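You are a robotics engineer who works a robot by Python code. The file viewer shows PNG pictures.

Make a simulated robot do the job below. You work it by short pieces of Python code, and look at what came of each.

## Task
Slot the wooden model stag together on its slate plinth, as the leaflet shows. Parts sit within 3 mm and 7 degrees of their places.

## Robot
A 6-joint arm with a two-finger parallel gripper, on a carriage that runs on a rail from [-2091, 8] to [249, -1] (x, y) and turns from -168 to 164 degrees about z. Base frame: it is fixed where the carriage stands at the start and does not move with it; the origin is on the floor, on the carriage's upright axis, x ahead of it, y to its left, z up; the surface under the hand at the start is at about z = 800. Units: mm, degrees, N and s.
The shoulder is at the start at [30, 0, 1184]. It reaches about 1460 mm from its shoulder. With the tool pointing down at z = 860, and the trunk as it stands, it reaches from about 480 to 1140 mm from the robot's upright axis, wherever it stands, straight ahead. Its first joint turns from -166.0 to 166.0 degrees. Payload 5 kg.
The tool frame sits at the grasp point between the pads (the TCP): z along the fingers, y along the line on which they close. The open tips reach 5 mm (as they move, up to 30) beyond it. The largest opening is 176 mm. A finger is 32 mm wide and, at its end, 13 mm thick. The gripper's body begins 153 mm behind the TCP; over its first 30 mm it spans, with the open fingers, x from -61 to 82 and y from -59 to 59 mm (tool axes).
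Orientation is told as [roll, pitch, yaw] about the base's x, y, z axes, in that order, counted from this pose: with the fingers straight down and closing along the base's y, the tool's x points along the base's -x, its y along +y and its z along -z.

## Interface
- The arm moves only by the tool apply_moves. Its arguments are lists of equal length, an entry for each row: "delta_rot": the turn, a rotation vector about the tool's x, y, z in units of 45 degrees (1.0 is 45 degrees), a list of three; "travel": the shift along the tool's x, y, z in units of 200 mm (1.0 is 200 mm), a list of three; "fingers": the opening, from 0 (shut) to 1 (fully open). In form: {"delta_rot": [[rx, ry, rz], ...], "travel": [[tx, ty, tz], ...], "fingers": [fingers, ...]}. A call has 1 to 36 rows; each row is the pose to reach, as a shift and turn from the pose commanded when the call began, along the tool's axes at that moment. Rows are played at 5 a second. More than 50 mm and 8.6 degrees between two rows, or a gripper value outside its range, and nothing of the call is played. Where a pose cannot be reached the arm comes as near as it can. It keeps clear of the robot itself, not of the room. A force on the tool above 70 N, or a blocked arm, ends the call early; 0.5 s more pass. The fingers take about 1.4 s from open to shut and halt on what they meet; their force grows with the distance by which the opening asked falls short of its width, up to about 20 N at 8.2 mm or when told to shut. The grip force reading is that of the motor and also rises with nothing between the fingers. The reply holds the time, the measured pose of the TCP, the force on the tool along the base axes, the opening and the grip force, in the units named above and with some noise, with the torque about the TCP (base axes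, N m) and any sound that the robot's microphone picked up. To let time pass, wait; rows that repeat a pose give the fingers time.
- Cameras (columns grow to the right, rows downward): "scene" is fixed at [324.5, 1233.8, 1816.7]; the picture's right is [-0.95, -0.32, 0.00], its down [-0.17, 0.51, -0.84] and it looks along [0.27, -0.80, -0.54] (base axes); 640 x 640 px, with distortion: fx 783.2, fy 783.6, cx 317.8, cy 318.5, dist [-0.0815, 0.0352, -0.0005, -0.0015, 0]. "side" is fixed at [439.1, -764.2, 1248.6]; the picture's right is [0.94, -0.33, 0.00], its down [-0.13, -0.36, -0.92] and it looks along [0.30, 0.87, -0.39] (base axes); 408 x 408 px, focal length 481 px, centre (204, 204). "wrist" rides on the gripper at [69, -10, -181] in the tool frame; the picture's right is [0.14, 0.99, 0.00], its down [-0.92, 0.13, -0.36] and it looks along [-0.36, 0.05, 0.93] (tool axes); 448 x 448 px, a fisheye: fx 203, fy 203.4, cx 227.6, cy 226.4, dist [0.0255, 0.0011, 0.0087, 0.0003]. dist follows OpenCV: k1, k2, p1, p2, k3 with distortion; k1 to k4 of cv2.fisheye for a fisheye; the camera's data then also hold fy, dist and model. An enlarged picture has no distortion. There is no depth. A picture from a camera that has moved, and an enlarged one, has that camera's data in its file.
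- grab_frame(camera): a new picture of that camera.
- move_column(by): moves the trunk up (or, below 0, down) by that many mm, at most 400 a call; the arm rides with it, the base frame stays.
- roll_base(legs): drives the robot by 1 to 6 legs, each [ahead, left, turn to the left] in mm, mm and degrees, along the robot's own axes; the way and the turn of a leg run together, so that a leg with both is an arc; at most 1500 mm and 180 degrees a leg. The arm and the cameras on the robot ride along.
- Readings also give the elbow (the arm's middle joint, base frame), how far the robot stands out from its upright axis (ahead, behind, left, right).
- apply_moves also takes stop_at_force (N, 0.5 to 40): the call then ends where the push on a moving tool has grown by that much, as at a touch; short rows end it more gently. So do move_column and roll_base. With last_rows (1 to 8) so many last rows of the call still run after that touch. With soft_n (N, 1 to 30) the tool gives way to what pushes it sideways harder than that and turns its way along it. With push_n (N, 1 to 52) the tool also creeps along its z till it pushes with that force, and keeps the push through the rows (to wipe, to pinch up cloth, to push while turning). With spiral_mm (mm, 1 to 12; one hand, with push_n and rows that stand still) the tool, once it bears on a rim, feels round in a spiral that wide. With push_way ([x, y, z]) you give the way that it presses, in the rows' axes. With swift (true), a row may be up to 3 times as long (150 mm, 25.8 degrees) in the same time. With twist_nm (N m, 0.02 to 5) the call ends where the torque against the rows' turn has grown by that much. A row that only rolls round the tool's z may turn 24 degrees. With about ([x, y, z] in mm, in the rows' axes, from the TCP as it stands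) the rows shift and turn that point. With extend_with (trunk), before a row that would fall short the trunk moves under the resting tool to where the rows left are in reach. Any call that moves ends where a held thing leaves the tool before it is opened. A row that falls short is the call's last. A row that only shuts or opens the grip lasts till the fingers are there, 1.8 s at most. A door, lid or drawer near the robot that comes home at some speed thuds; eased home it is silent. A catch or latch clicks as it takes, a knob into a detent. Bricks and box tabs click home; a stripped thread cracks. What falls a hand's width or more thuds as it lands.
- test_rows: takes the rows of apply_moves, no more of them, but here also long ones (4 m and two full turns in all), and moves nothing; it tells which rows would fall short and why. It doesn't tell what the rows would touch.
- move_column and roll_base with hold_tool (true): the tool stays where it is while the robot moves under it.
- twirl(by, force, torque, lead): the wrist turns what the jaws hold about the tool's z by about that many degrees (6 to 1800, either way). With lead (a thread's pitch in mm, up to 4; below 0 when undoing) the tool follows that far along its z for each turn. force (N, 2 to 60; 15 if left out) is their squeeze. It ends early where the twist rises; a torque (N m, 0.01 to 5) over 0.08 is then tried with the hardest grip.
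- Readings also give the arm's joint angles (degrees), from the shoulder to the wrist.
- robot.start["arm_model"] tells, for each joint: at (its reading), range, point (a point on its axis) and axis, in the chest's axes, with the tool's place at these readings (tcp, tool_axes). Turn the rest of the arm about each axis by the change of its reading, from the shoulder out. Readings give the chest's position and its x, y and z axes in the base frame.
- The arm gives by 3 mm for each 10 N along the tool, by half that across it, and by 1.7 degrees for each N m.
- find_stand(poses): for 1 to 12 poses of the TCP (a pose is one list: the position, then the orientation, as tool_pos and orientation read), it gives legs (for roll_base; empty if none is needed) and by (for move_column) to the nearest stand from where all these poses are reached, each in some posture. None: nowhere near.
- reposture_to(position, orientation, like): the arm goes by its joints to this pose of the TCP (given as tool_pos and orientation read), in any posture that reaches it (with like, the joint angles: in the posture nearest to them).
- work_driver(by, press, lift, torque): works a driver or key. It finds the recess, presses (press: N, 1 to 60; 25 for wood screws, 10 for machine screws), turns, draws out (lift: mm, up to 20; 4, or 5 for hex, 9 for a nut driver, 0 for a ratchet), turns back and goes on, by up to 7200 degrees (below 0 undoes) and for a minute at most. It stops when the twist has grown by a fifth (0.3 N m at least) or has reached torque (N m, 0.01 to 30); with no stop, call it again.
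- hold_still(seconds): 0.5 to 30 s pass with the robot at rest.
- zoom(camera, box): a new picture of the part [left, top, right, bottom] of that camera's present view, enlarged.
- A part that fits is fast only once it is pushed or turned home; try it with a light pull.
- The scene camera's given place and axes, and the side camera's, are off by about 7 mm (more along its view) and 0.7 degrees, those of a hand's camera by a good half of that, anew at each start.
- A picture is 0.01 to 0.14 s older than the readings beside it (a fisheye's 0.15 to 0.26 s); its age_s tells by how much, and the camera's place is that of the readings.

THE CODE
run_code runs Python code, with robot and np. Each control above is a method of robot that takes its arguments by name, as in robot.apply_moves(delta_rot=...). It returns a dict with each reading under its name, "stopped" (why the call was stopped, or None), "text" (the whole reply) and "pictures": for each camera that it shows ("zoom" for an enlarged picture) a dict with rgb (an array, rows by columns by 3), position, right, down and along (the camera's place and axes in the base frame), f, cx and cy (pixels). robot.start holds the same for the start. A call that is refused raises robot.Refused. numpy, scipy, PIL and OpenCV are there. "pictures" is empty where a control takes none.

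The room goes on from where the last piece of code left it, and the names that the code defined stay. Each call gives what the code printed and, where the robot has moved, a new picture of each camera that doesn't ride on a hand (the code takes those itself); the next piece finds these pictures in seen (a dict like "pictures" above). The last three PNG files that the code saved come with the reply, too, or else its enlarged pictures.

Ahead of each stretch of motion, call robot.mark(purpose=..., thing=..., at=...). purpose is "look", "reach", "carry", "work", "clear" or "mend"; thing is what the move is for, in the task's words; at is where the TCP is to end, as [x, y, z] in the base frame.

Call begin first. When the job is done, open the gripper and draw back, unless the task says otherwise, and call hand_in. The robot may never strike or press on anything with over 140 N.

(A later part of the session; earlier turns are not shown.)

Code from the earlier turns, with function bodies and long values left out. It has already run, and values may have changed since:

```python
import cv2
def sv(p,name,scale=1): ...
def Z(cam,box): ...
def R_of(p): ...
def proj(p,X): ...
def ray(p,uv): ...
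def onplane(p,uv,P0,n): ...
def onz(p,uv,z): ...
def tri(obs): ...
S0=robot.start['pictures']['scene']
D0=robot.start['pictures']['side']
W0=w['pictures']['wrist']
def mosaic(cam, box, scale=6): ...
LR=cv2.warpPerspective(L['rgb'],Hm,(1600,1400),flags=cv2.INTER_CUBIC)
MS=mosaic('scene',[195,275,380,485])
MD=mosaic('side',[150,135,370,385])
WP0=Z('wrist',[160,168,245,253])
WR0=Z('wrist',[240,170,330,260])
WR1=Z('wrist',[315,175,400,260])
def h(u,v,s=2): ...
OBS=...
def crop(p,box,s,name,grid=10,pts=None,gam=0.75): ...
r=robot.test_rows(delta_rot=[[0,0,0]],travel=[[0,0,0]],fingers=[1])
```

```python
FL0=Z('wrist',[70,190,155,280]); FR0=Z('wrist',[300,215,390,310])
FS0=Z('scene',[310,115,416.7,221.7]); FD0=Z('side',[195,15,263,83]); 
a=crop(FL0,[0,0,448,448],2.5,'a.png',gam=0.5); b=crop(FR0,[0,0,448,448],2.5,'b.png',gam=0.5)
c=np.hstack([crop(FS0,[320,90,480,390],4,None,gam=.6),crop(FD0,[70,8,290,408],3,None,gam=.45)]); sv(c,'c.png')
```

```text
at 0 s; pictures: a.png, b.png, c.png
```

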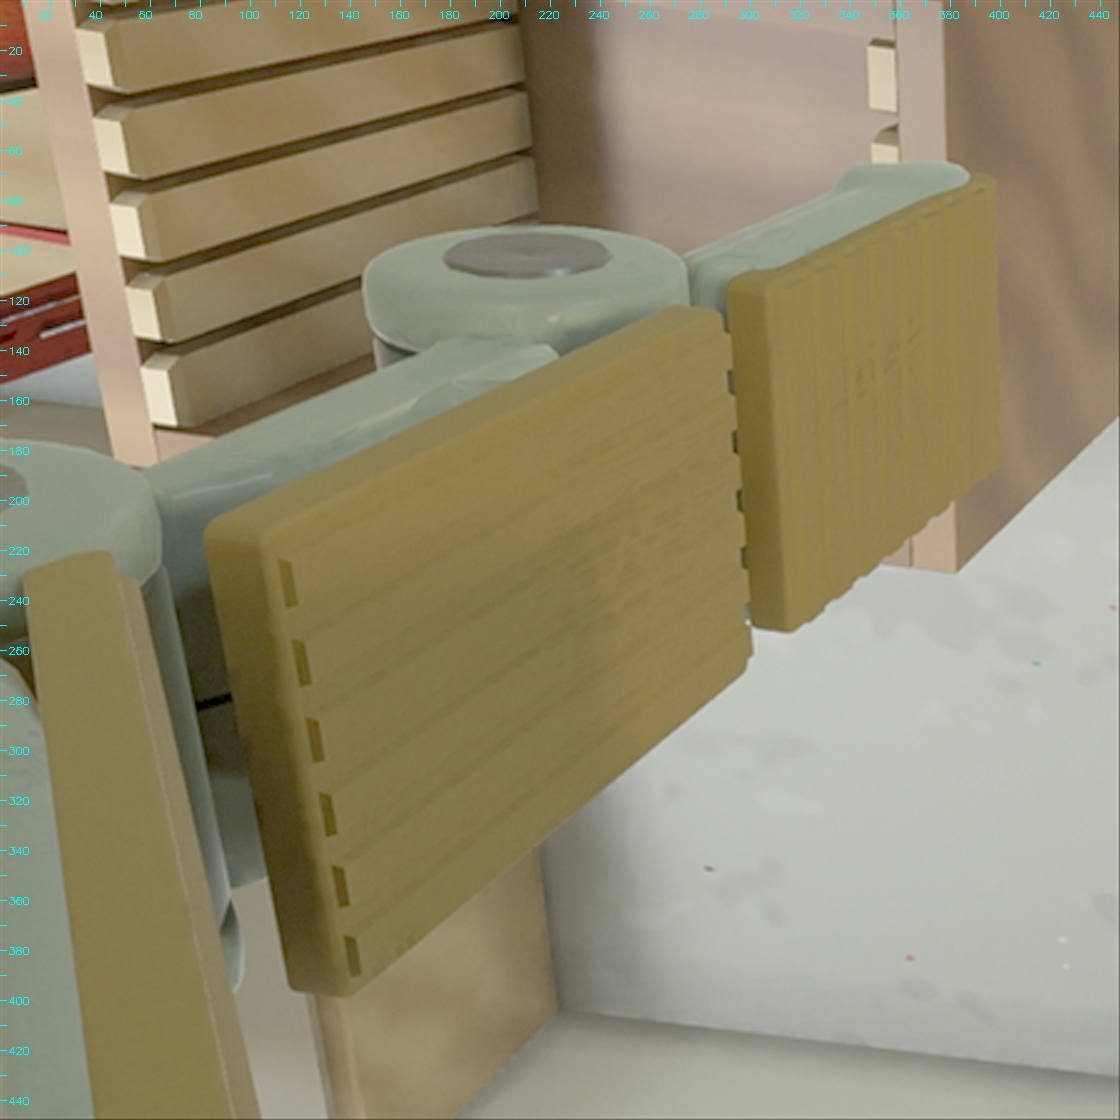

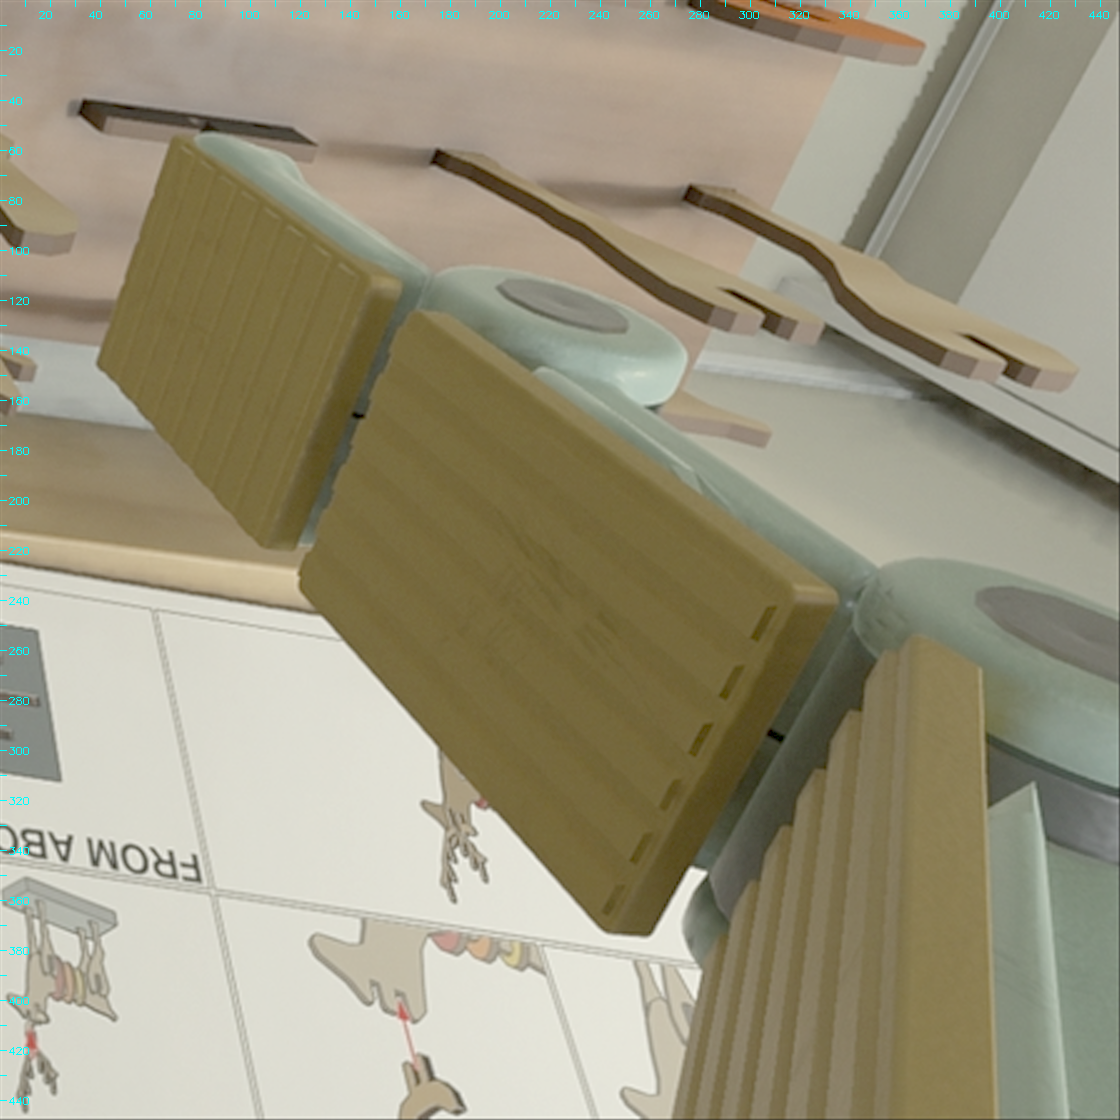

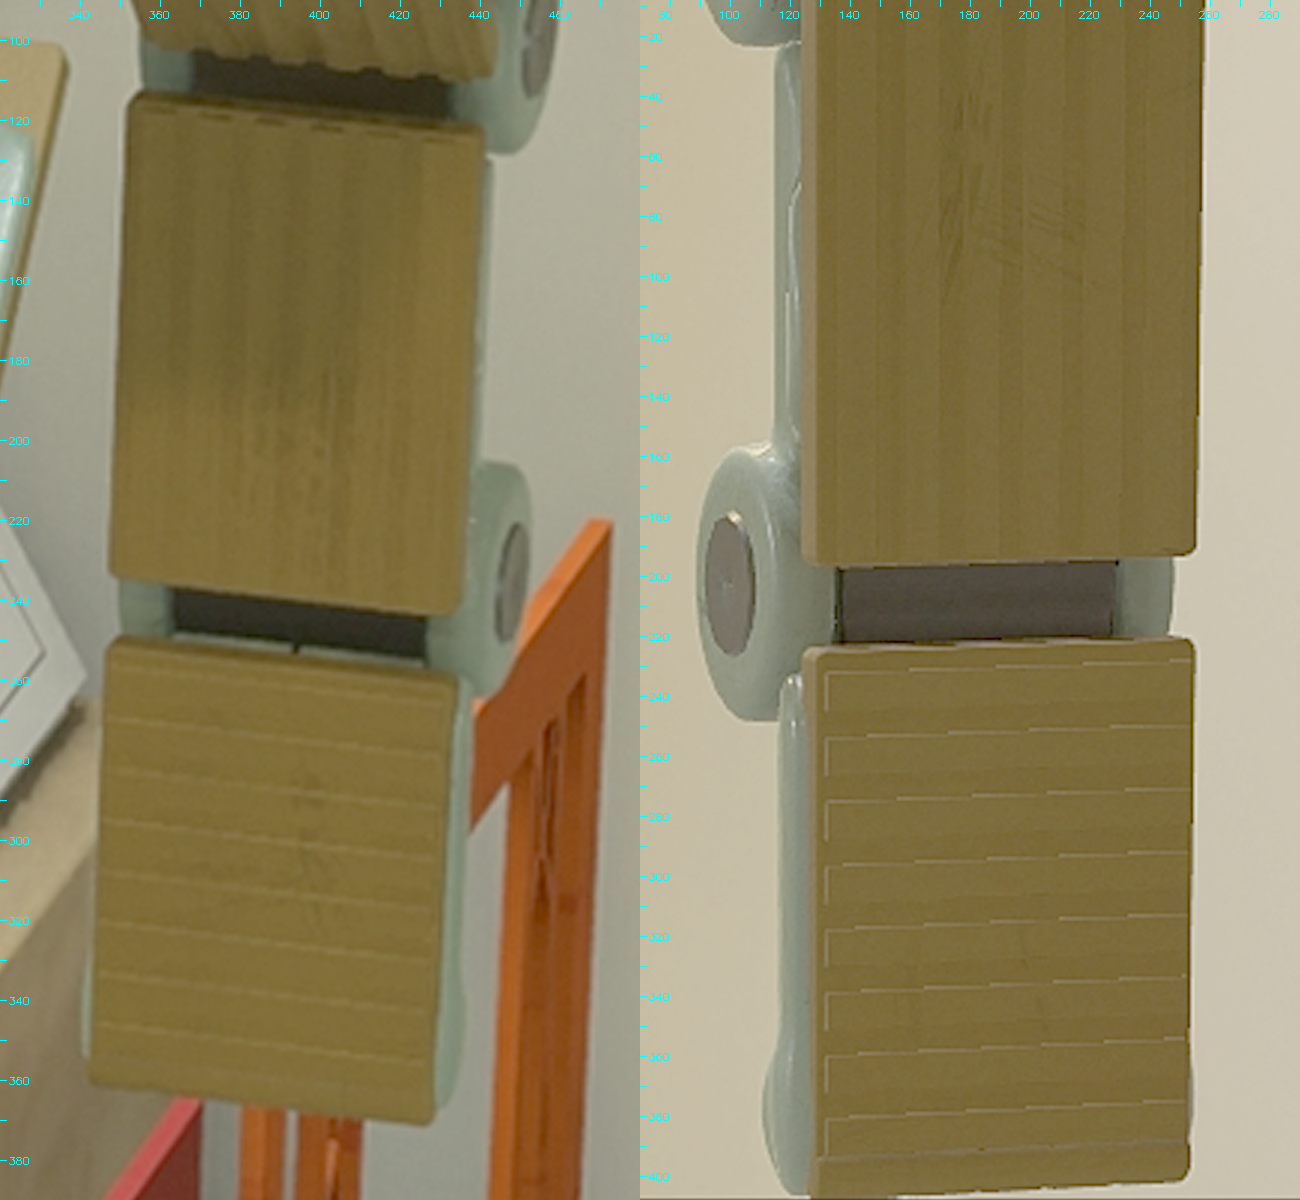

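```python
from scipy.optimize import least_squares
from scipy.spatial.transform import Rotation as Rot
R0=np.diag([-1.,1,-1])
def Rt(rpy): return Rot.from_euler('xyz',rpy,degrees=True).as_matrix()@R0   # columns: tool axes in base
CN=np.array([[0.1378,0.9905,0],[-0.9231,0.1285,-0.3623],[-0.3589,0.0499,0.932]]); u_,s_,v_=np.linalg.svd(CN); CN=u_@v_
cN=np.array([69.,-10.,-181.])
def kind(p):
    if np.linalg.norm(p['position']-S0['position'])<1: return 'S'
    if np.linalg.norm(p['position']-D0['position'])<1: return 'D'
    return 'W'
def toolof(p):
    u,s,v=np.linalg.svd(R_of(p)); R=(u@v).T@CN; return p['position']-R@cN,R
def rv(v): return cv2.Rodrigues(np.radians(np.asarray(v,float)))[0]
def fix(p,V=None):
    V=CAL if V is None else V
    if p.get('fixed'): return p
    k=kind(p); c=V[k]; q=dict(p); u,s,v=np.linalg.svd(R_of(p)); R=u@v
    pos=p['position']+c[:3]@R; R=rv(c[3:]).T@R
    fk='fr_'+str(p.get('frame'))
    if k=='W' and fk in V: e=V[fk]; pos=pos+e[:3]; R=R@rv(e[3:]).T
    q['position']=pos; q['right'],q['down'],q['along']=R; q['fixed']=True
    return q
def solve(V0,fun,free=None,loss='soft_l1',cov=False):
    free=list(V0) if free is None else free
    sz=[np.size(V0[k]) for k in free]
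    def un(x):
        V=dict(V0); i=0
        for k,n in zip(free,sz): V[k]=x[i:i+n].reshape(np.shape(V0[k])).copy(); i+=n
        return V
    x0=np.concatenate([np.ravel(V0[k]).astype(float) for k in free])
    s=least_squares(lambda d:np.concatenate([np.ravel(r) for r in fun(un(x0+d))]),np.zeros_like(x0),loss=loss,f_scale=2.0,diff_step=None,x_scale=1.0)
    V=un(x0+s.x)
    if cov:
        C=np.linalg.pinv(s.jac.T@s.jac); return V,un(np.sqrt(np.diag(C))),s
    return V
def Rz(a): a=np.radians(a); return np.array([[np.cos(a),-np.sin(a),0],[np.sin(a),np.cos(a),0],[0,0,1]])
for p in (W0,WP0,WR0,WR1,FL0,FR0): p['frame']=0
T0=toolof(W0)
def cc(pts,off,s): return np.array(pts,float)/s+off
PADOBS=[(FL0,-1,cc([(997,176),(1000,469),(771,281),(790,634),(725,314),(753,666),(270,541),(343,1001),(527,255)],(0,0),2.5),list(range(9))),
(FR0,1,cc([(172,134),(96,364),(372,287),(264,549),(407,311),(297,583),(792,598),(608,936),(562,305)],(0,0),2.5),list(range(9))),
(FS0,-1,cc([(431,1128),(87,1085),(454,684),(106,644),(458,617),(109,577),(482,136),(128,101),(512,568)],(320,90),4),list(range(9))),
(FD0,1,cc([(179,1198),(550,1181),(178,651),(556,638),(178,567),(557,555),(90,584)],(70,8),3),[0,1,2,3,4,5,8])]
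def padpts(V,s):
    a,y,z0,z1,z2,z3,hx,hy,hz,y2=V['pad']
    return np.array([[sx*a,s*(y+y2*(z-z0)/100),z] for z in (z0,z1,z2,z3) for sx in (1,-1)]+[[hx,s*hy,hz]])
def world(V):
    P={}
    x,y,z,a,Lh,Wh,h1,h2,hw=V['pl']; R=Rz(a); o=np.array([x,y,z])
    for k,q in dict(P1=(-Lh,Wh),P2=(-Lh,-Wh),P3=(Lh,-Wh),P4=(Lh,Wh),H1=(-h1,hw),H2=(-h1,-hw),H3=(h2,-hw),H4=(h2,hw)).items(): P[k]=o+R@[q[0],q[1],0]
    x,y,z,a,Lh,Wh=V['rk']; R=Rz(a); o=np.array([x,y,z])
    for k,q in dict(rA=(-Lh,-Wh),rB=(Lh,-Wh),rC=(-Lh,Wh),rD=(Lh,Wh)).items(): P[k]=o+R@[q[0],q[1],0]
    for k in ('P1','P4','rA','rB','rC','rD'): P[k+'b']=np.r_[P[k][:2],V['zt'][0]]
    for k in V:
        if k.startswith('X_'): P[k[2:]]=V[k]
    return P
OBS['rD']=[(MS,(49,1060))]; OBS['rDb']=[(MS,(53,1103))]; OBS['rCb']=[(MS,(587,1229))]; OBS['rAb']=[(MD,(431,996))]; OBS['rBb']=[(MD,(986,885))]
OBS['P1b']=[(MS,(1042,259)),(MD,(674,1291))]; OBS['P4b']=[(MS,(574,324))]
def res_ba(V):
    r=[]; P=world(V); cache={}
    def F(p):
        if id(p) not in cache: cache[id(p)]=fix(p,V)
        return cache[id(p)]
    for k,o in OBS.items():
        for p,uv in o: r.append((proj(F(p),P[k])[0]-uv)/0.7)
    e=V['fr_0']; t=T0[0]+e[:3]; R=T0[1]
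    cam=W0['position']
    for p,s,uv,idx in PADOBS:
        X=(padpts(V,s)[idx]@R.T+T0[0]-cam)@rv(e[3:]).T+cam+e[:3]
        r.append((proj(F(p),X)-uv)/1.2)
    r.append(V['S']/[4,4,7,.45,.45,.45]); r.append(V['D']/[4,4,7,.45,.45,.45]); r.append(V['W']/[2.5,2.5,4,.25,.25,.25])
    for k in V:
        if k.startswith('fr_'): r.append(V[k]/[.3,.3,.3,.05,.05,.05])
    r.append([(V['pad'][1]-88.3)/.4,(V['pad'][2]-5)/.7,(V['zt'][0]-800)/6])
    return r
V0=dict(S=np.zeros(6),D=np.zeros(6),W=np.zeros(6),fr_0=np.zeros(6),pad=np.array([15,88.1,5,-35,-42,-90,18,98,-38,0.]),pl=np.array([800,-260,825,32,88,42,55,55,22.]),rk=np.array([780,65,817,0,90,210.]),zt=np.array([800.]),X_ant1=np.array([842,-112,924.]),X_ant2=np.array([842,-9,924.]))
CAL,SD,s=solve(V0,res_ba,cov=True)
for k in CAL: print(k,CAL[k],SD[k])
print(np.sqrt(np.mean(s.fun**2)),np.abs(s.fun).max())
```

```text
S [ 2.22  5.65  5.44 -0.41  0.14  0.31] [2.28 2.01 5.67 0.06 0.08 0.06]
D [ 4.05 -5.52 -3.82  0.14 -0.09  0.08] [1.08 1.07 2.33 0.06 0.09 0.05]
W [-2.43 -0.38  2.39 -0.04 -0.18 -0.3 ] [0.31 0.34 0.94 0.07 0.08 0.04]
fr_0 [-0.01  0.   -0.   -0.02  0.01 -0.01] [0.3  0.3  0.3  0.05 0.05 0.05]
pad [ 15.68  88.59   4.93 -36.43 -42.57 -86.35  17.2  106.09 -40.28  -2.62] [0.08 0.33 0.68 0.72 0.72 0.77 0.22 0.52 0.77 0.33]
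pl [ 805.11 -261.61  825.55   32.41   94.15   47.38   55.71   56.02   23.86] [0.69 0.67 1.49 0.09 0.34 0.22 0.25 0.29 0.16]
rk [776.93  71.65 818.09  -0.02  87.52 210.69] [0.74 1.18 1.51 0.08 0.34 0.74]
zt [800.9] [1.57]
X_ant1 [ 842.31 -110.58  919.09] [0.75 0.73 1.21]
X_ant2 [842.38  -6.98 918.9 ] [0.78 0.93 1.21]
0.8929224946490586 4.659657763669592
at 0 s; pictures: none, as the robot has not moved
```

```python
zr=CAL['rk'][2]
print(onz(fix(MD),[(677,854),(653,826),(696,851),(552,711),(571,709),(533,687),(355,484),(280,397),(475,905),(494,902),(392,788),(214,549),(805,741),(823,738),(478,628)],zr))
print(onz(fix(MS),[(729,426),(713,423),(646,568),(451,903),(342,1090),(323,1086),(544,1138),(525,1134),(819,611),(887,483),(506,478),(174,999)],zr))
def rect(p,o,eu,ev,ur,vr,s=5,gam=0.6,grid=10):
    p=fix(p); us=np.arange(ur[0],ur[1],1/s); vs=np.arange(vr[1],vr[0],-1/s)
    U,Vv=np.meshgrid(us,vs); X=np.array(o,float)+U.reshape(-1,1)*np.array(eu,float)+Vv.reshape(-1,1)*np.array(ev,float)
    m=proj(p,X).reshape(U.shape+(2,)).astype(np.float32)
    im=cv2.remap(p['rgb'],m[...,0],m[...,1],cv2.INTER_CUBIC); im=(255*(im/255.)**gam).astype(np.uint8)
    if grid:
        for u in np.arange(np.ceil(ur[0]/grid)*grid,ur[1],grid):
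            x=int(round((u-ur[0])*s)); cv2.line(im,(x,0),(x,6),(0,255,255),1)
            if s*grid>35 or u%(2*grid)==0: cv2.putText(im,'%d'%u,(x-10,18),0,0.35,(0,255,255),1)
            for v in np.arange(np.ceil(vr[0]/grid)*grid,vr[1],grid):
                y=int(round((vr[1]-v)*s))
                if y<im.shape[0] and x<im.shape[1]: cv2.circle(im,(x,y),1,(0,255,255),-1)
        for v in np.arange(np.ceil(vr[0]/grid)*grid,vr[1],grid):
            y=int(round((vr[1]-v)*s)); cv2.putText(im,'%d'%v,(2,y+4),0,0.35,(0,255,255),1)
    return im
```

```text
[[ 773.22 -118.84  818.09]
 [ 773.36 -102.29  818.09]
 [ 779.12 -119.15  818.09]
 [ 773.26  -27.57  818.09]
 [ 779.46  -28.33  818.09]
 [ 773.87  -10.72  818.09]
 [ 773.85  159.44  818.09]
 [ 774.32  250.11  818.09]
 [ 708.08 -124.93  818.09]
 [ 713.69 -125.24  818.09]
 [ 708.73  -56.25  818.09]
 [ 707.59  122.52  818.09]
 [ 839.55  -71.3   818.09]
 [ 845.72  -71.44  818.09]
 [ 772.83   34.05  818.09]]
[[ 773.52 -102.43  818.09]
 [ 779.7  -102.42  818.09]
 [ 773.77  -11.34  818.09]
 [ 774.05  175.89  818.09]
 [ 774.22  266.44  818.09]
 [ 780.39  266.62  818.09]
 [ 708.66  266.76  818.09]
 [ 714.68  266.94  818.09]
 [ 708.62   -6.59  818.09]
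 [ 708.2   -86.32  818.09]
 [ 839.61  -46.57  818.09]
 [ 839.52  244.94  818.09]]
at 0 s; pictures: none, as the robot has not moved
```

```python
a=np.vstack([rect(p,[773.6,0,0],[0,1,0],[0,0,1],(-140,280),(810,965),4) for p in (MD,MS)]); sv(a,'a.png')
a=np.vstack([rect(p,[708.3,0,0],[0,1,0],[0,0,1],(-140,280),(810,890),4) for p in (MD,MS)]); sv(a,'b.png')
a=np.vstack([rect(p,[839.5,0,0],[0,1,0],[0,0,1],(-140,280),(810,955),4) for p in (MD,MS)]); sv(a,'c.png')
```

```text
at 0 s; pictures: a.png, b.png, c.png
```

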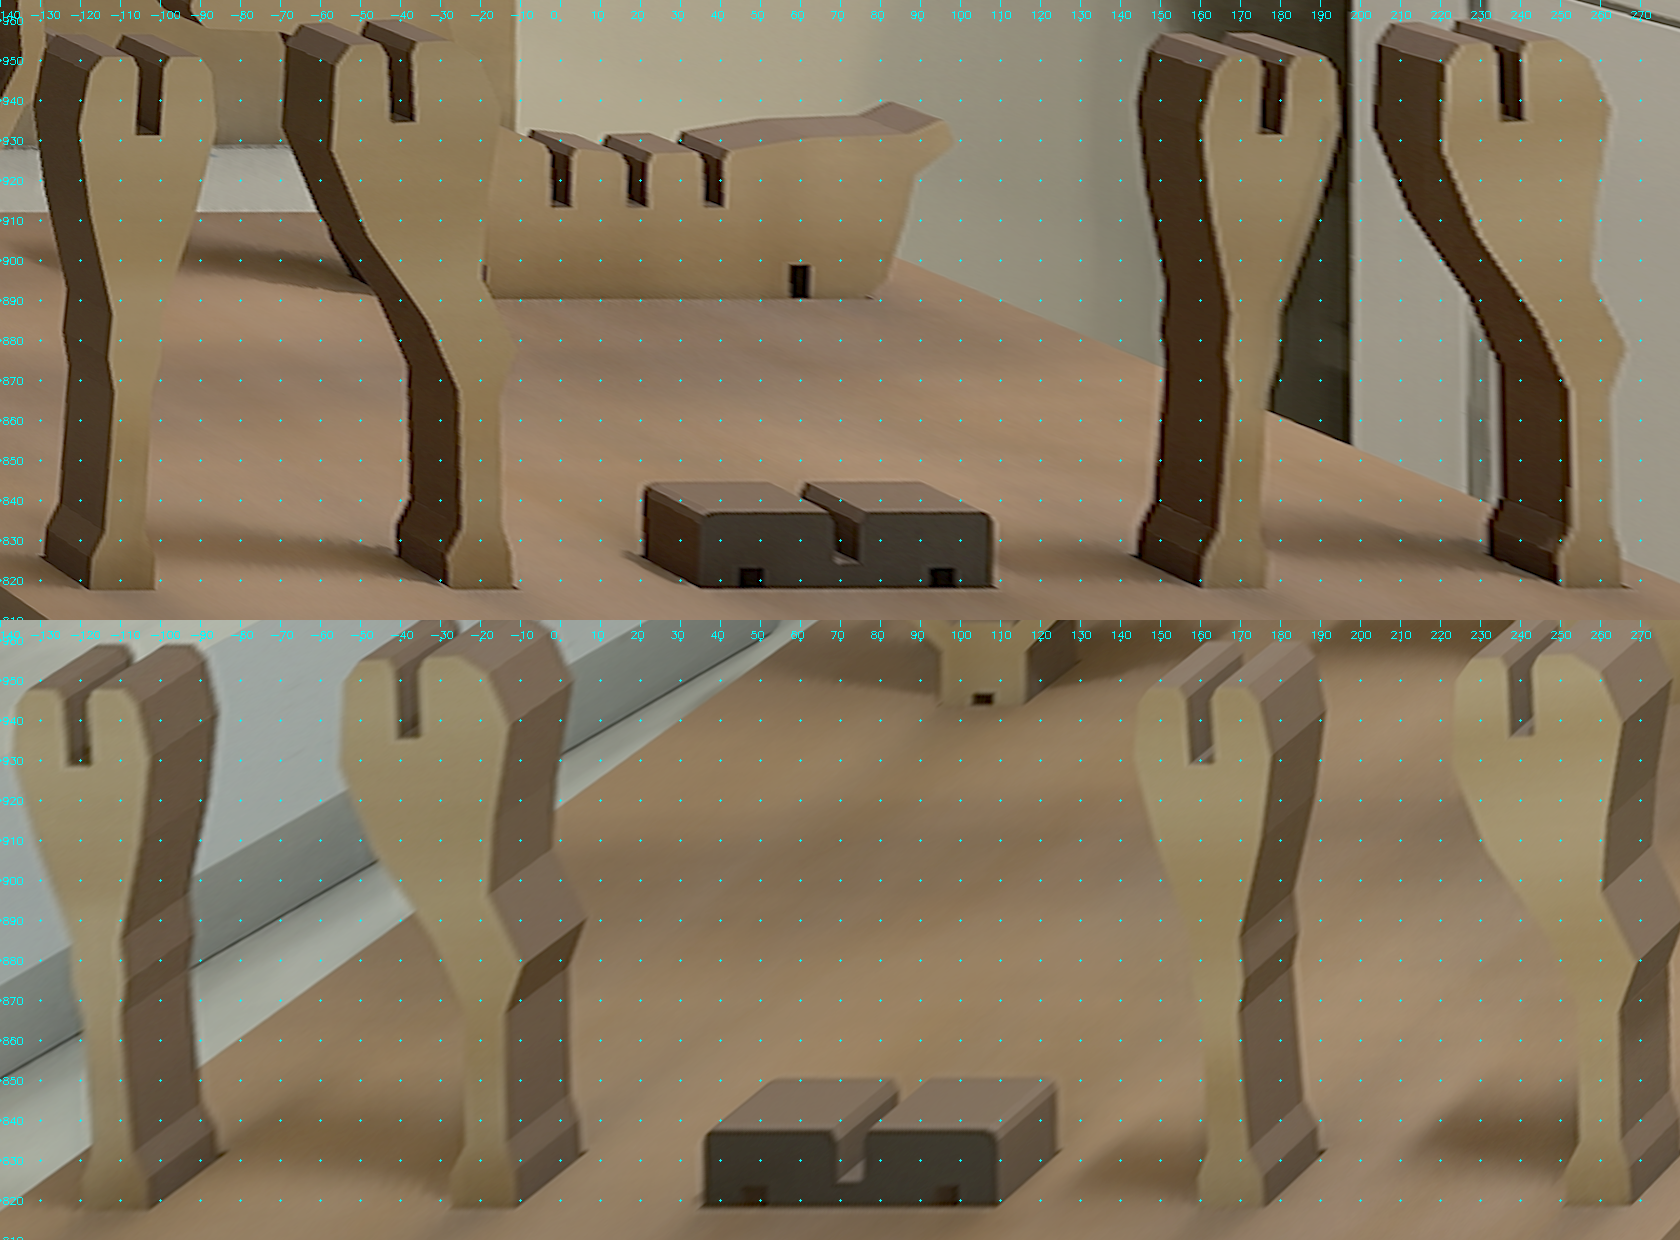

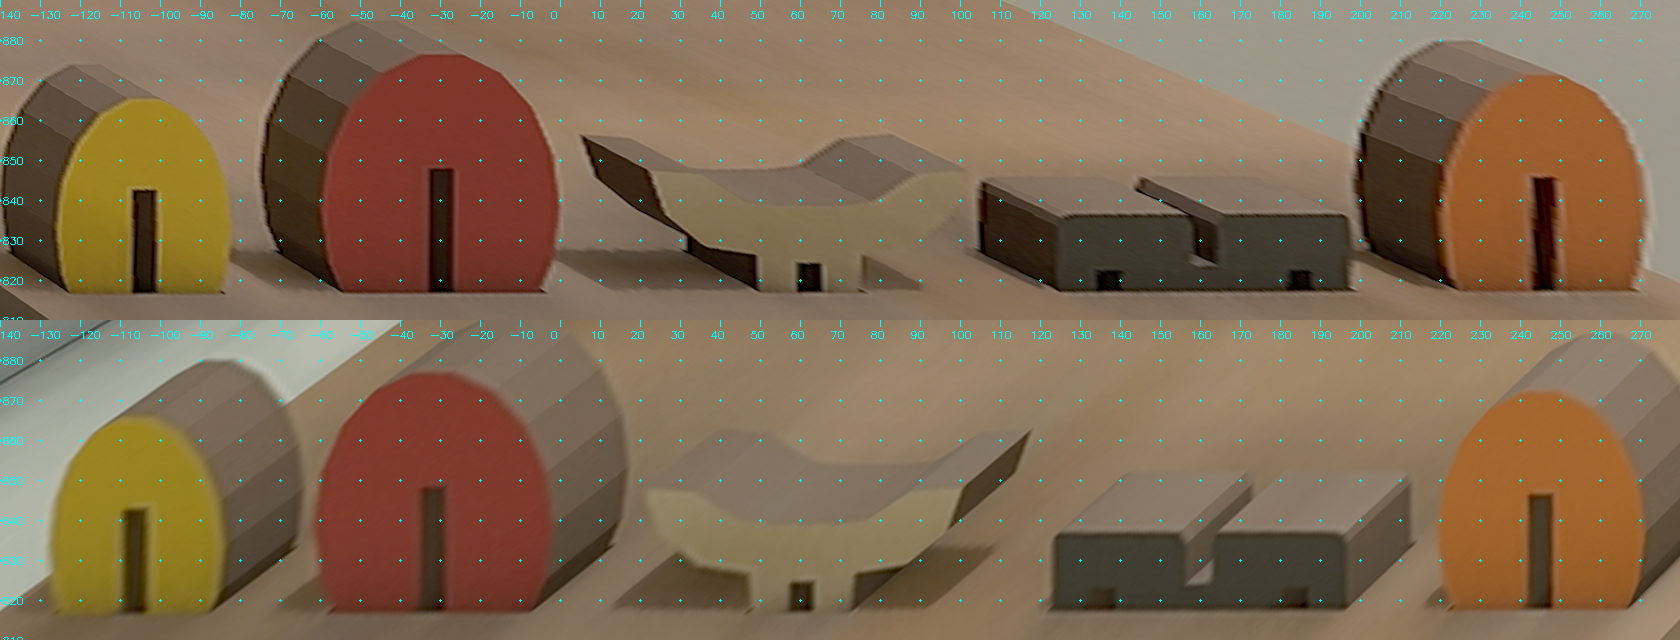

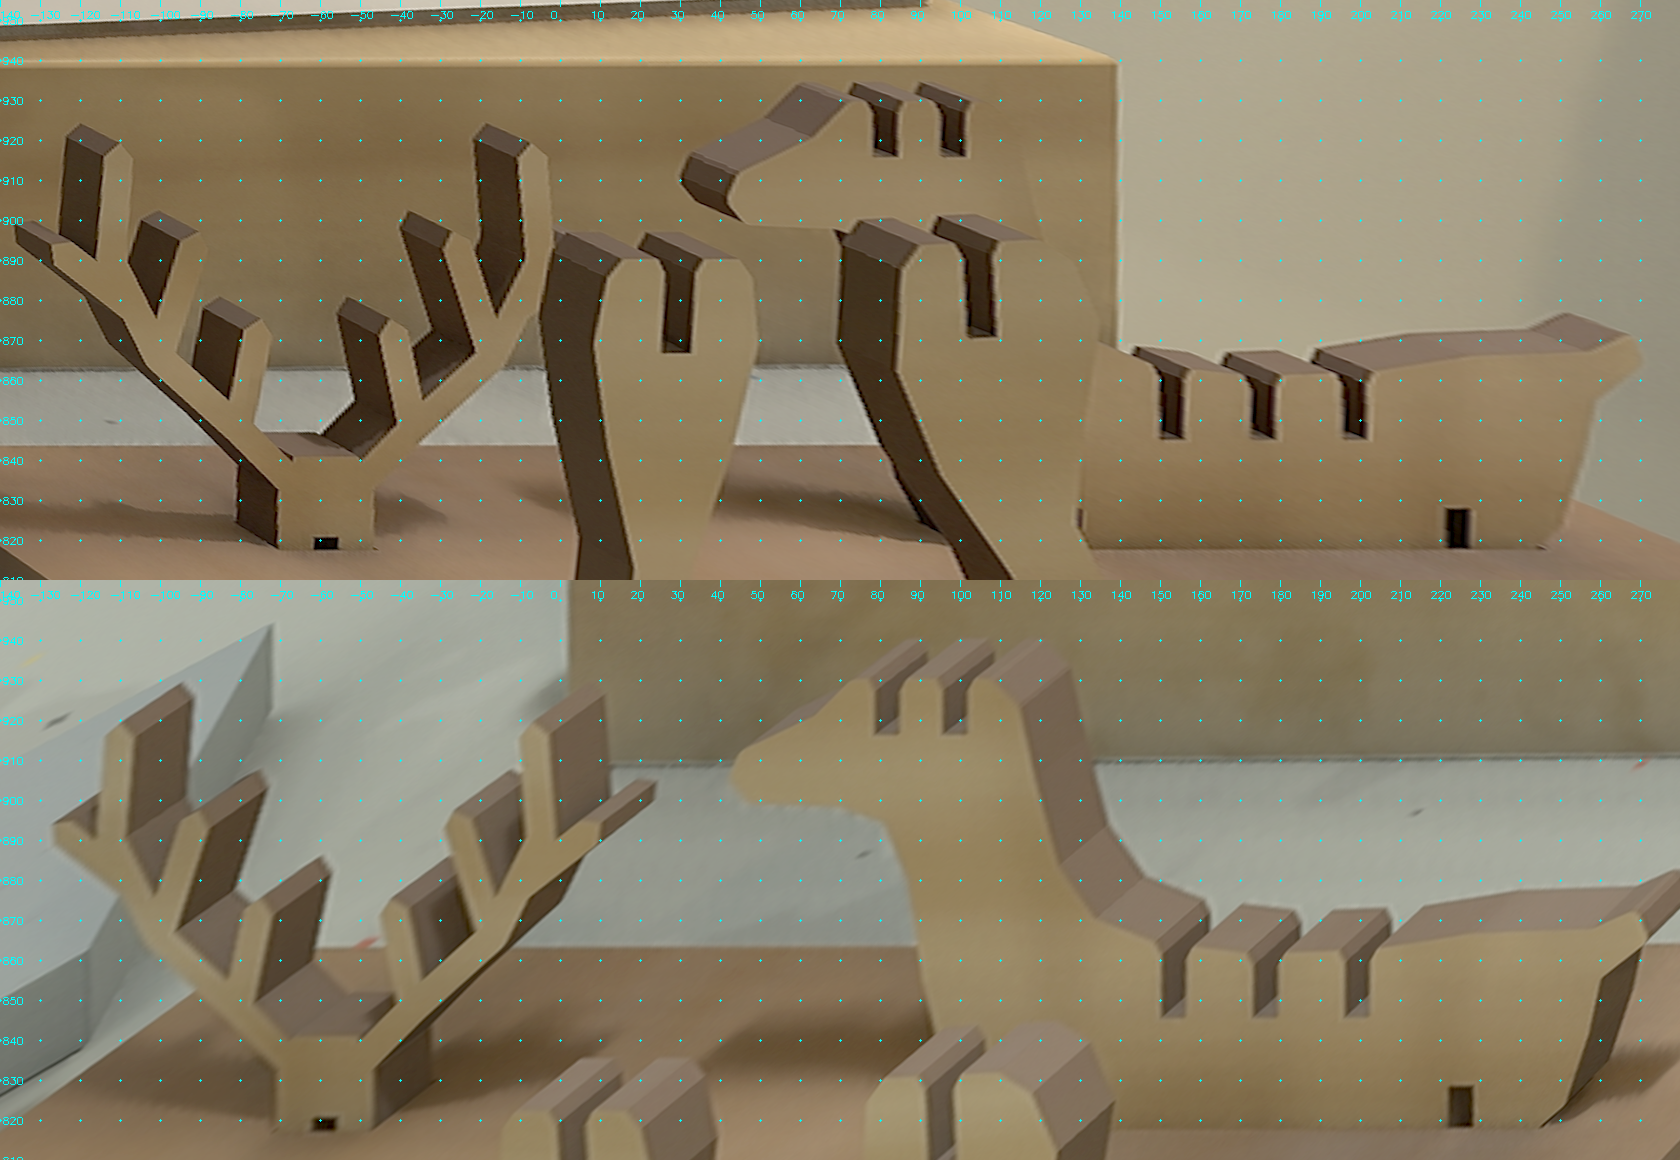

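```python
ev=np.array([-3.5/112,0,1]); ev/=np.linalg.norm(ev)
a=np.hstack([rect(p,[773.4,-110.6,zr],[0,1,0],ev,(-25,25),(-5,140),8) for p in (MD,MS)]+[rect(p,[773.5,-19.5,zr],[0,1,0],[0.4/117,0,1],(-45,15),(-5,140),8) for p in (MD,MS)]); sv(a,'a.png')
sv(rect(MS,[839.6,176.2,zr],[0,1,0],[0,0,1],(-140,100),(-5,120),7),'b.png')
sv(np.hstack([crop(LR,[1300,240,1500,560],3.5,None,grid=0),crop(LR,[520,240,720,560],3.5,None,grid=0)]),'c.png')
```

```text
at 0 s; pictures: a.png, b.png, c.png
```

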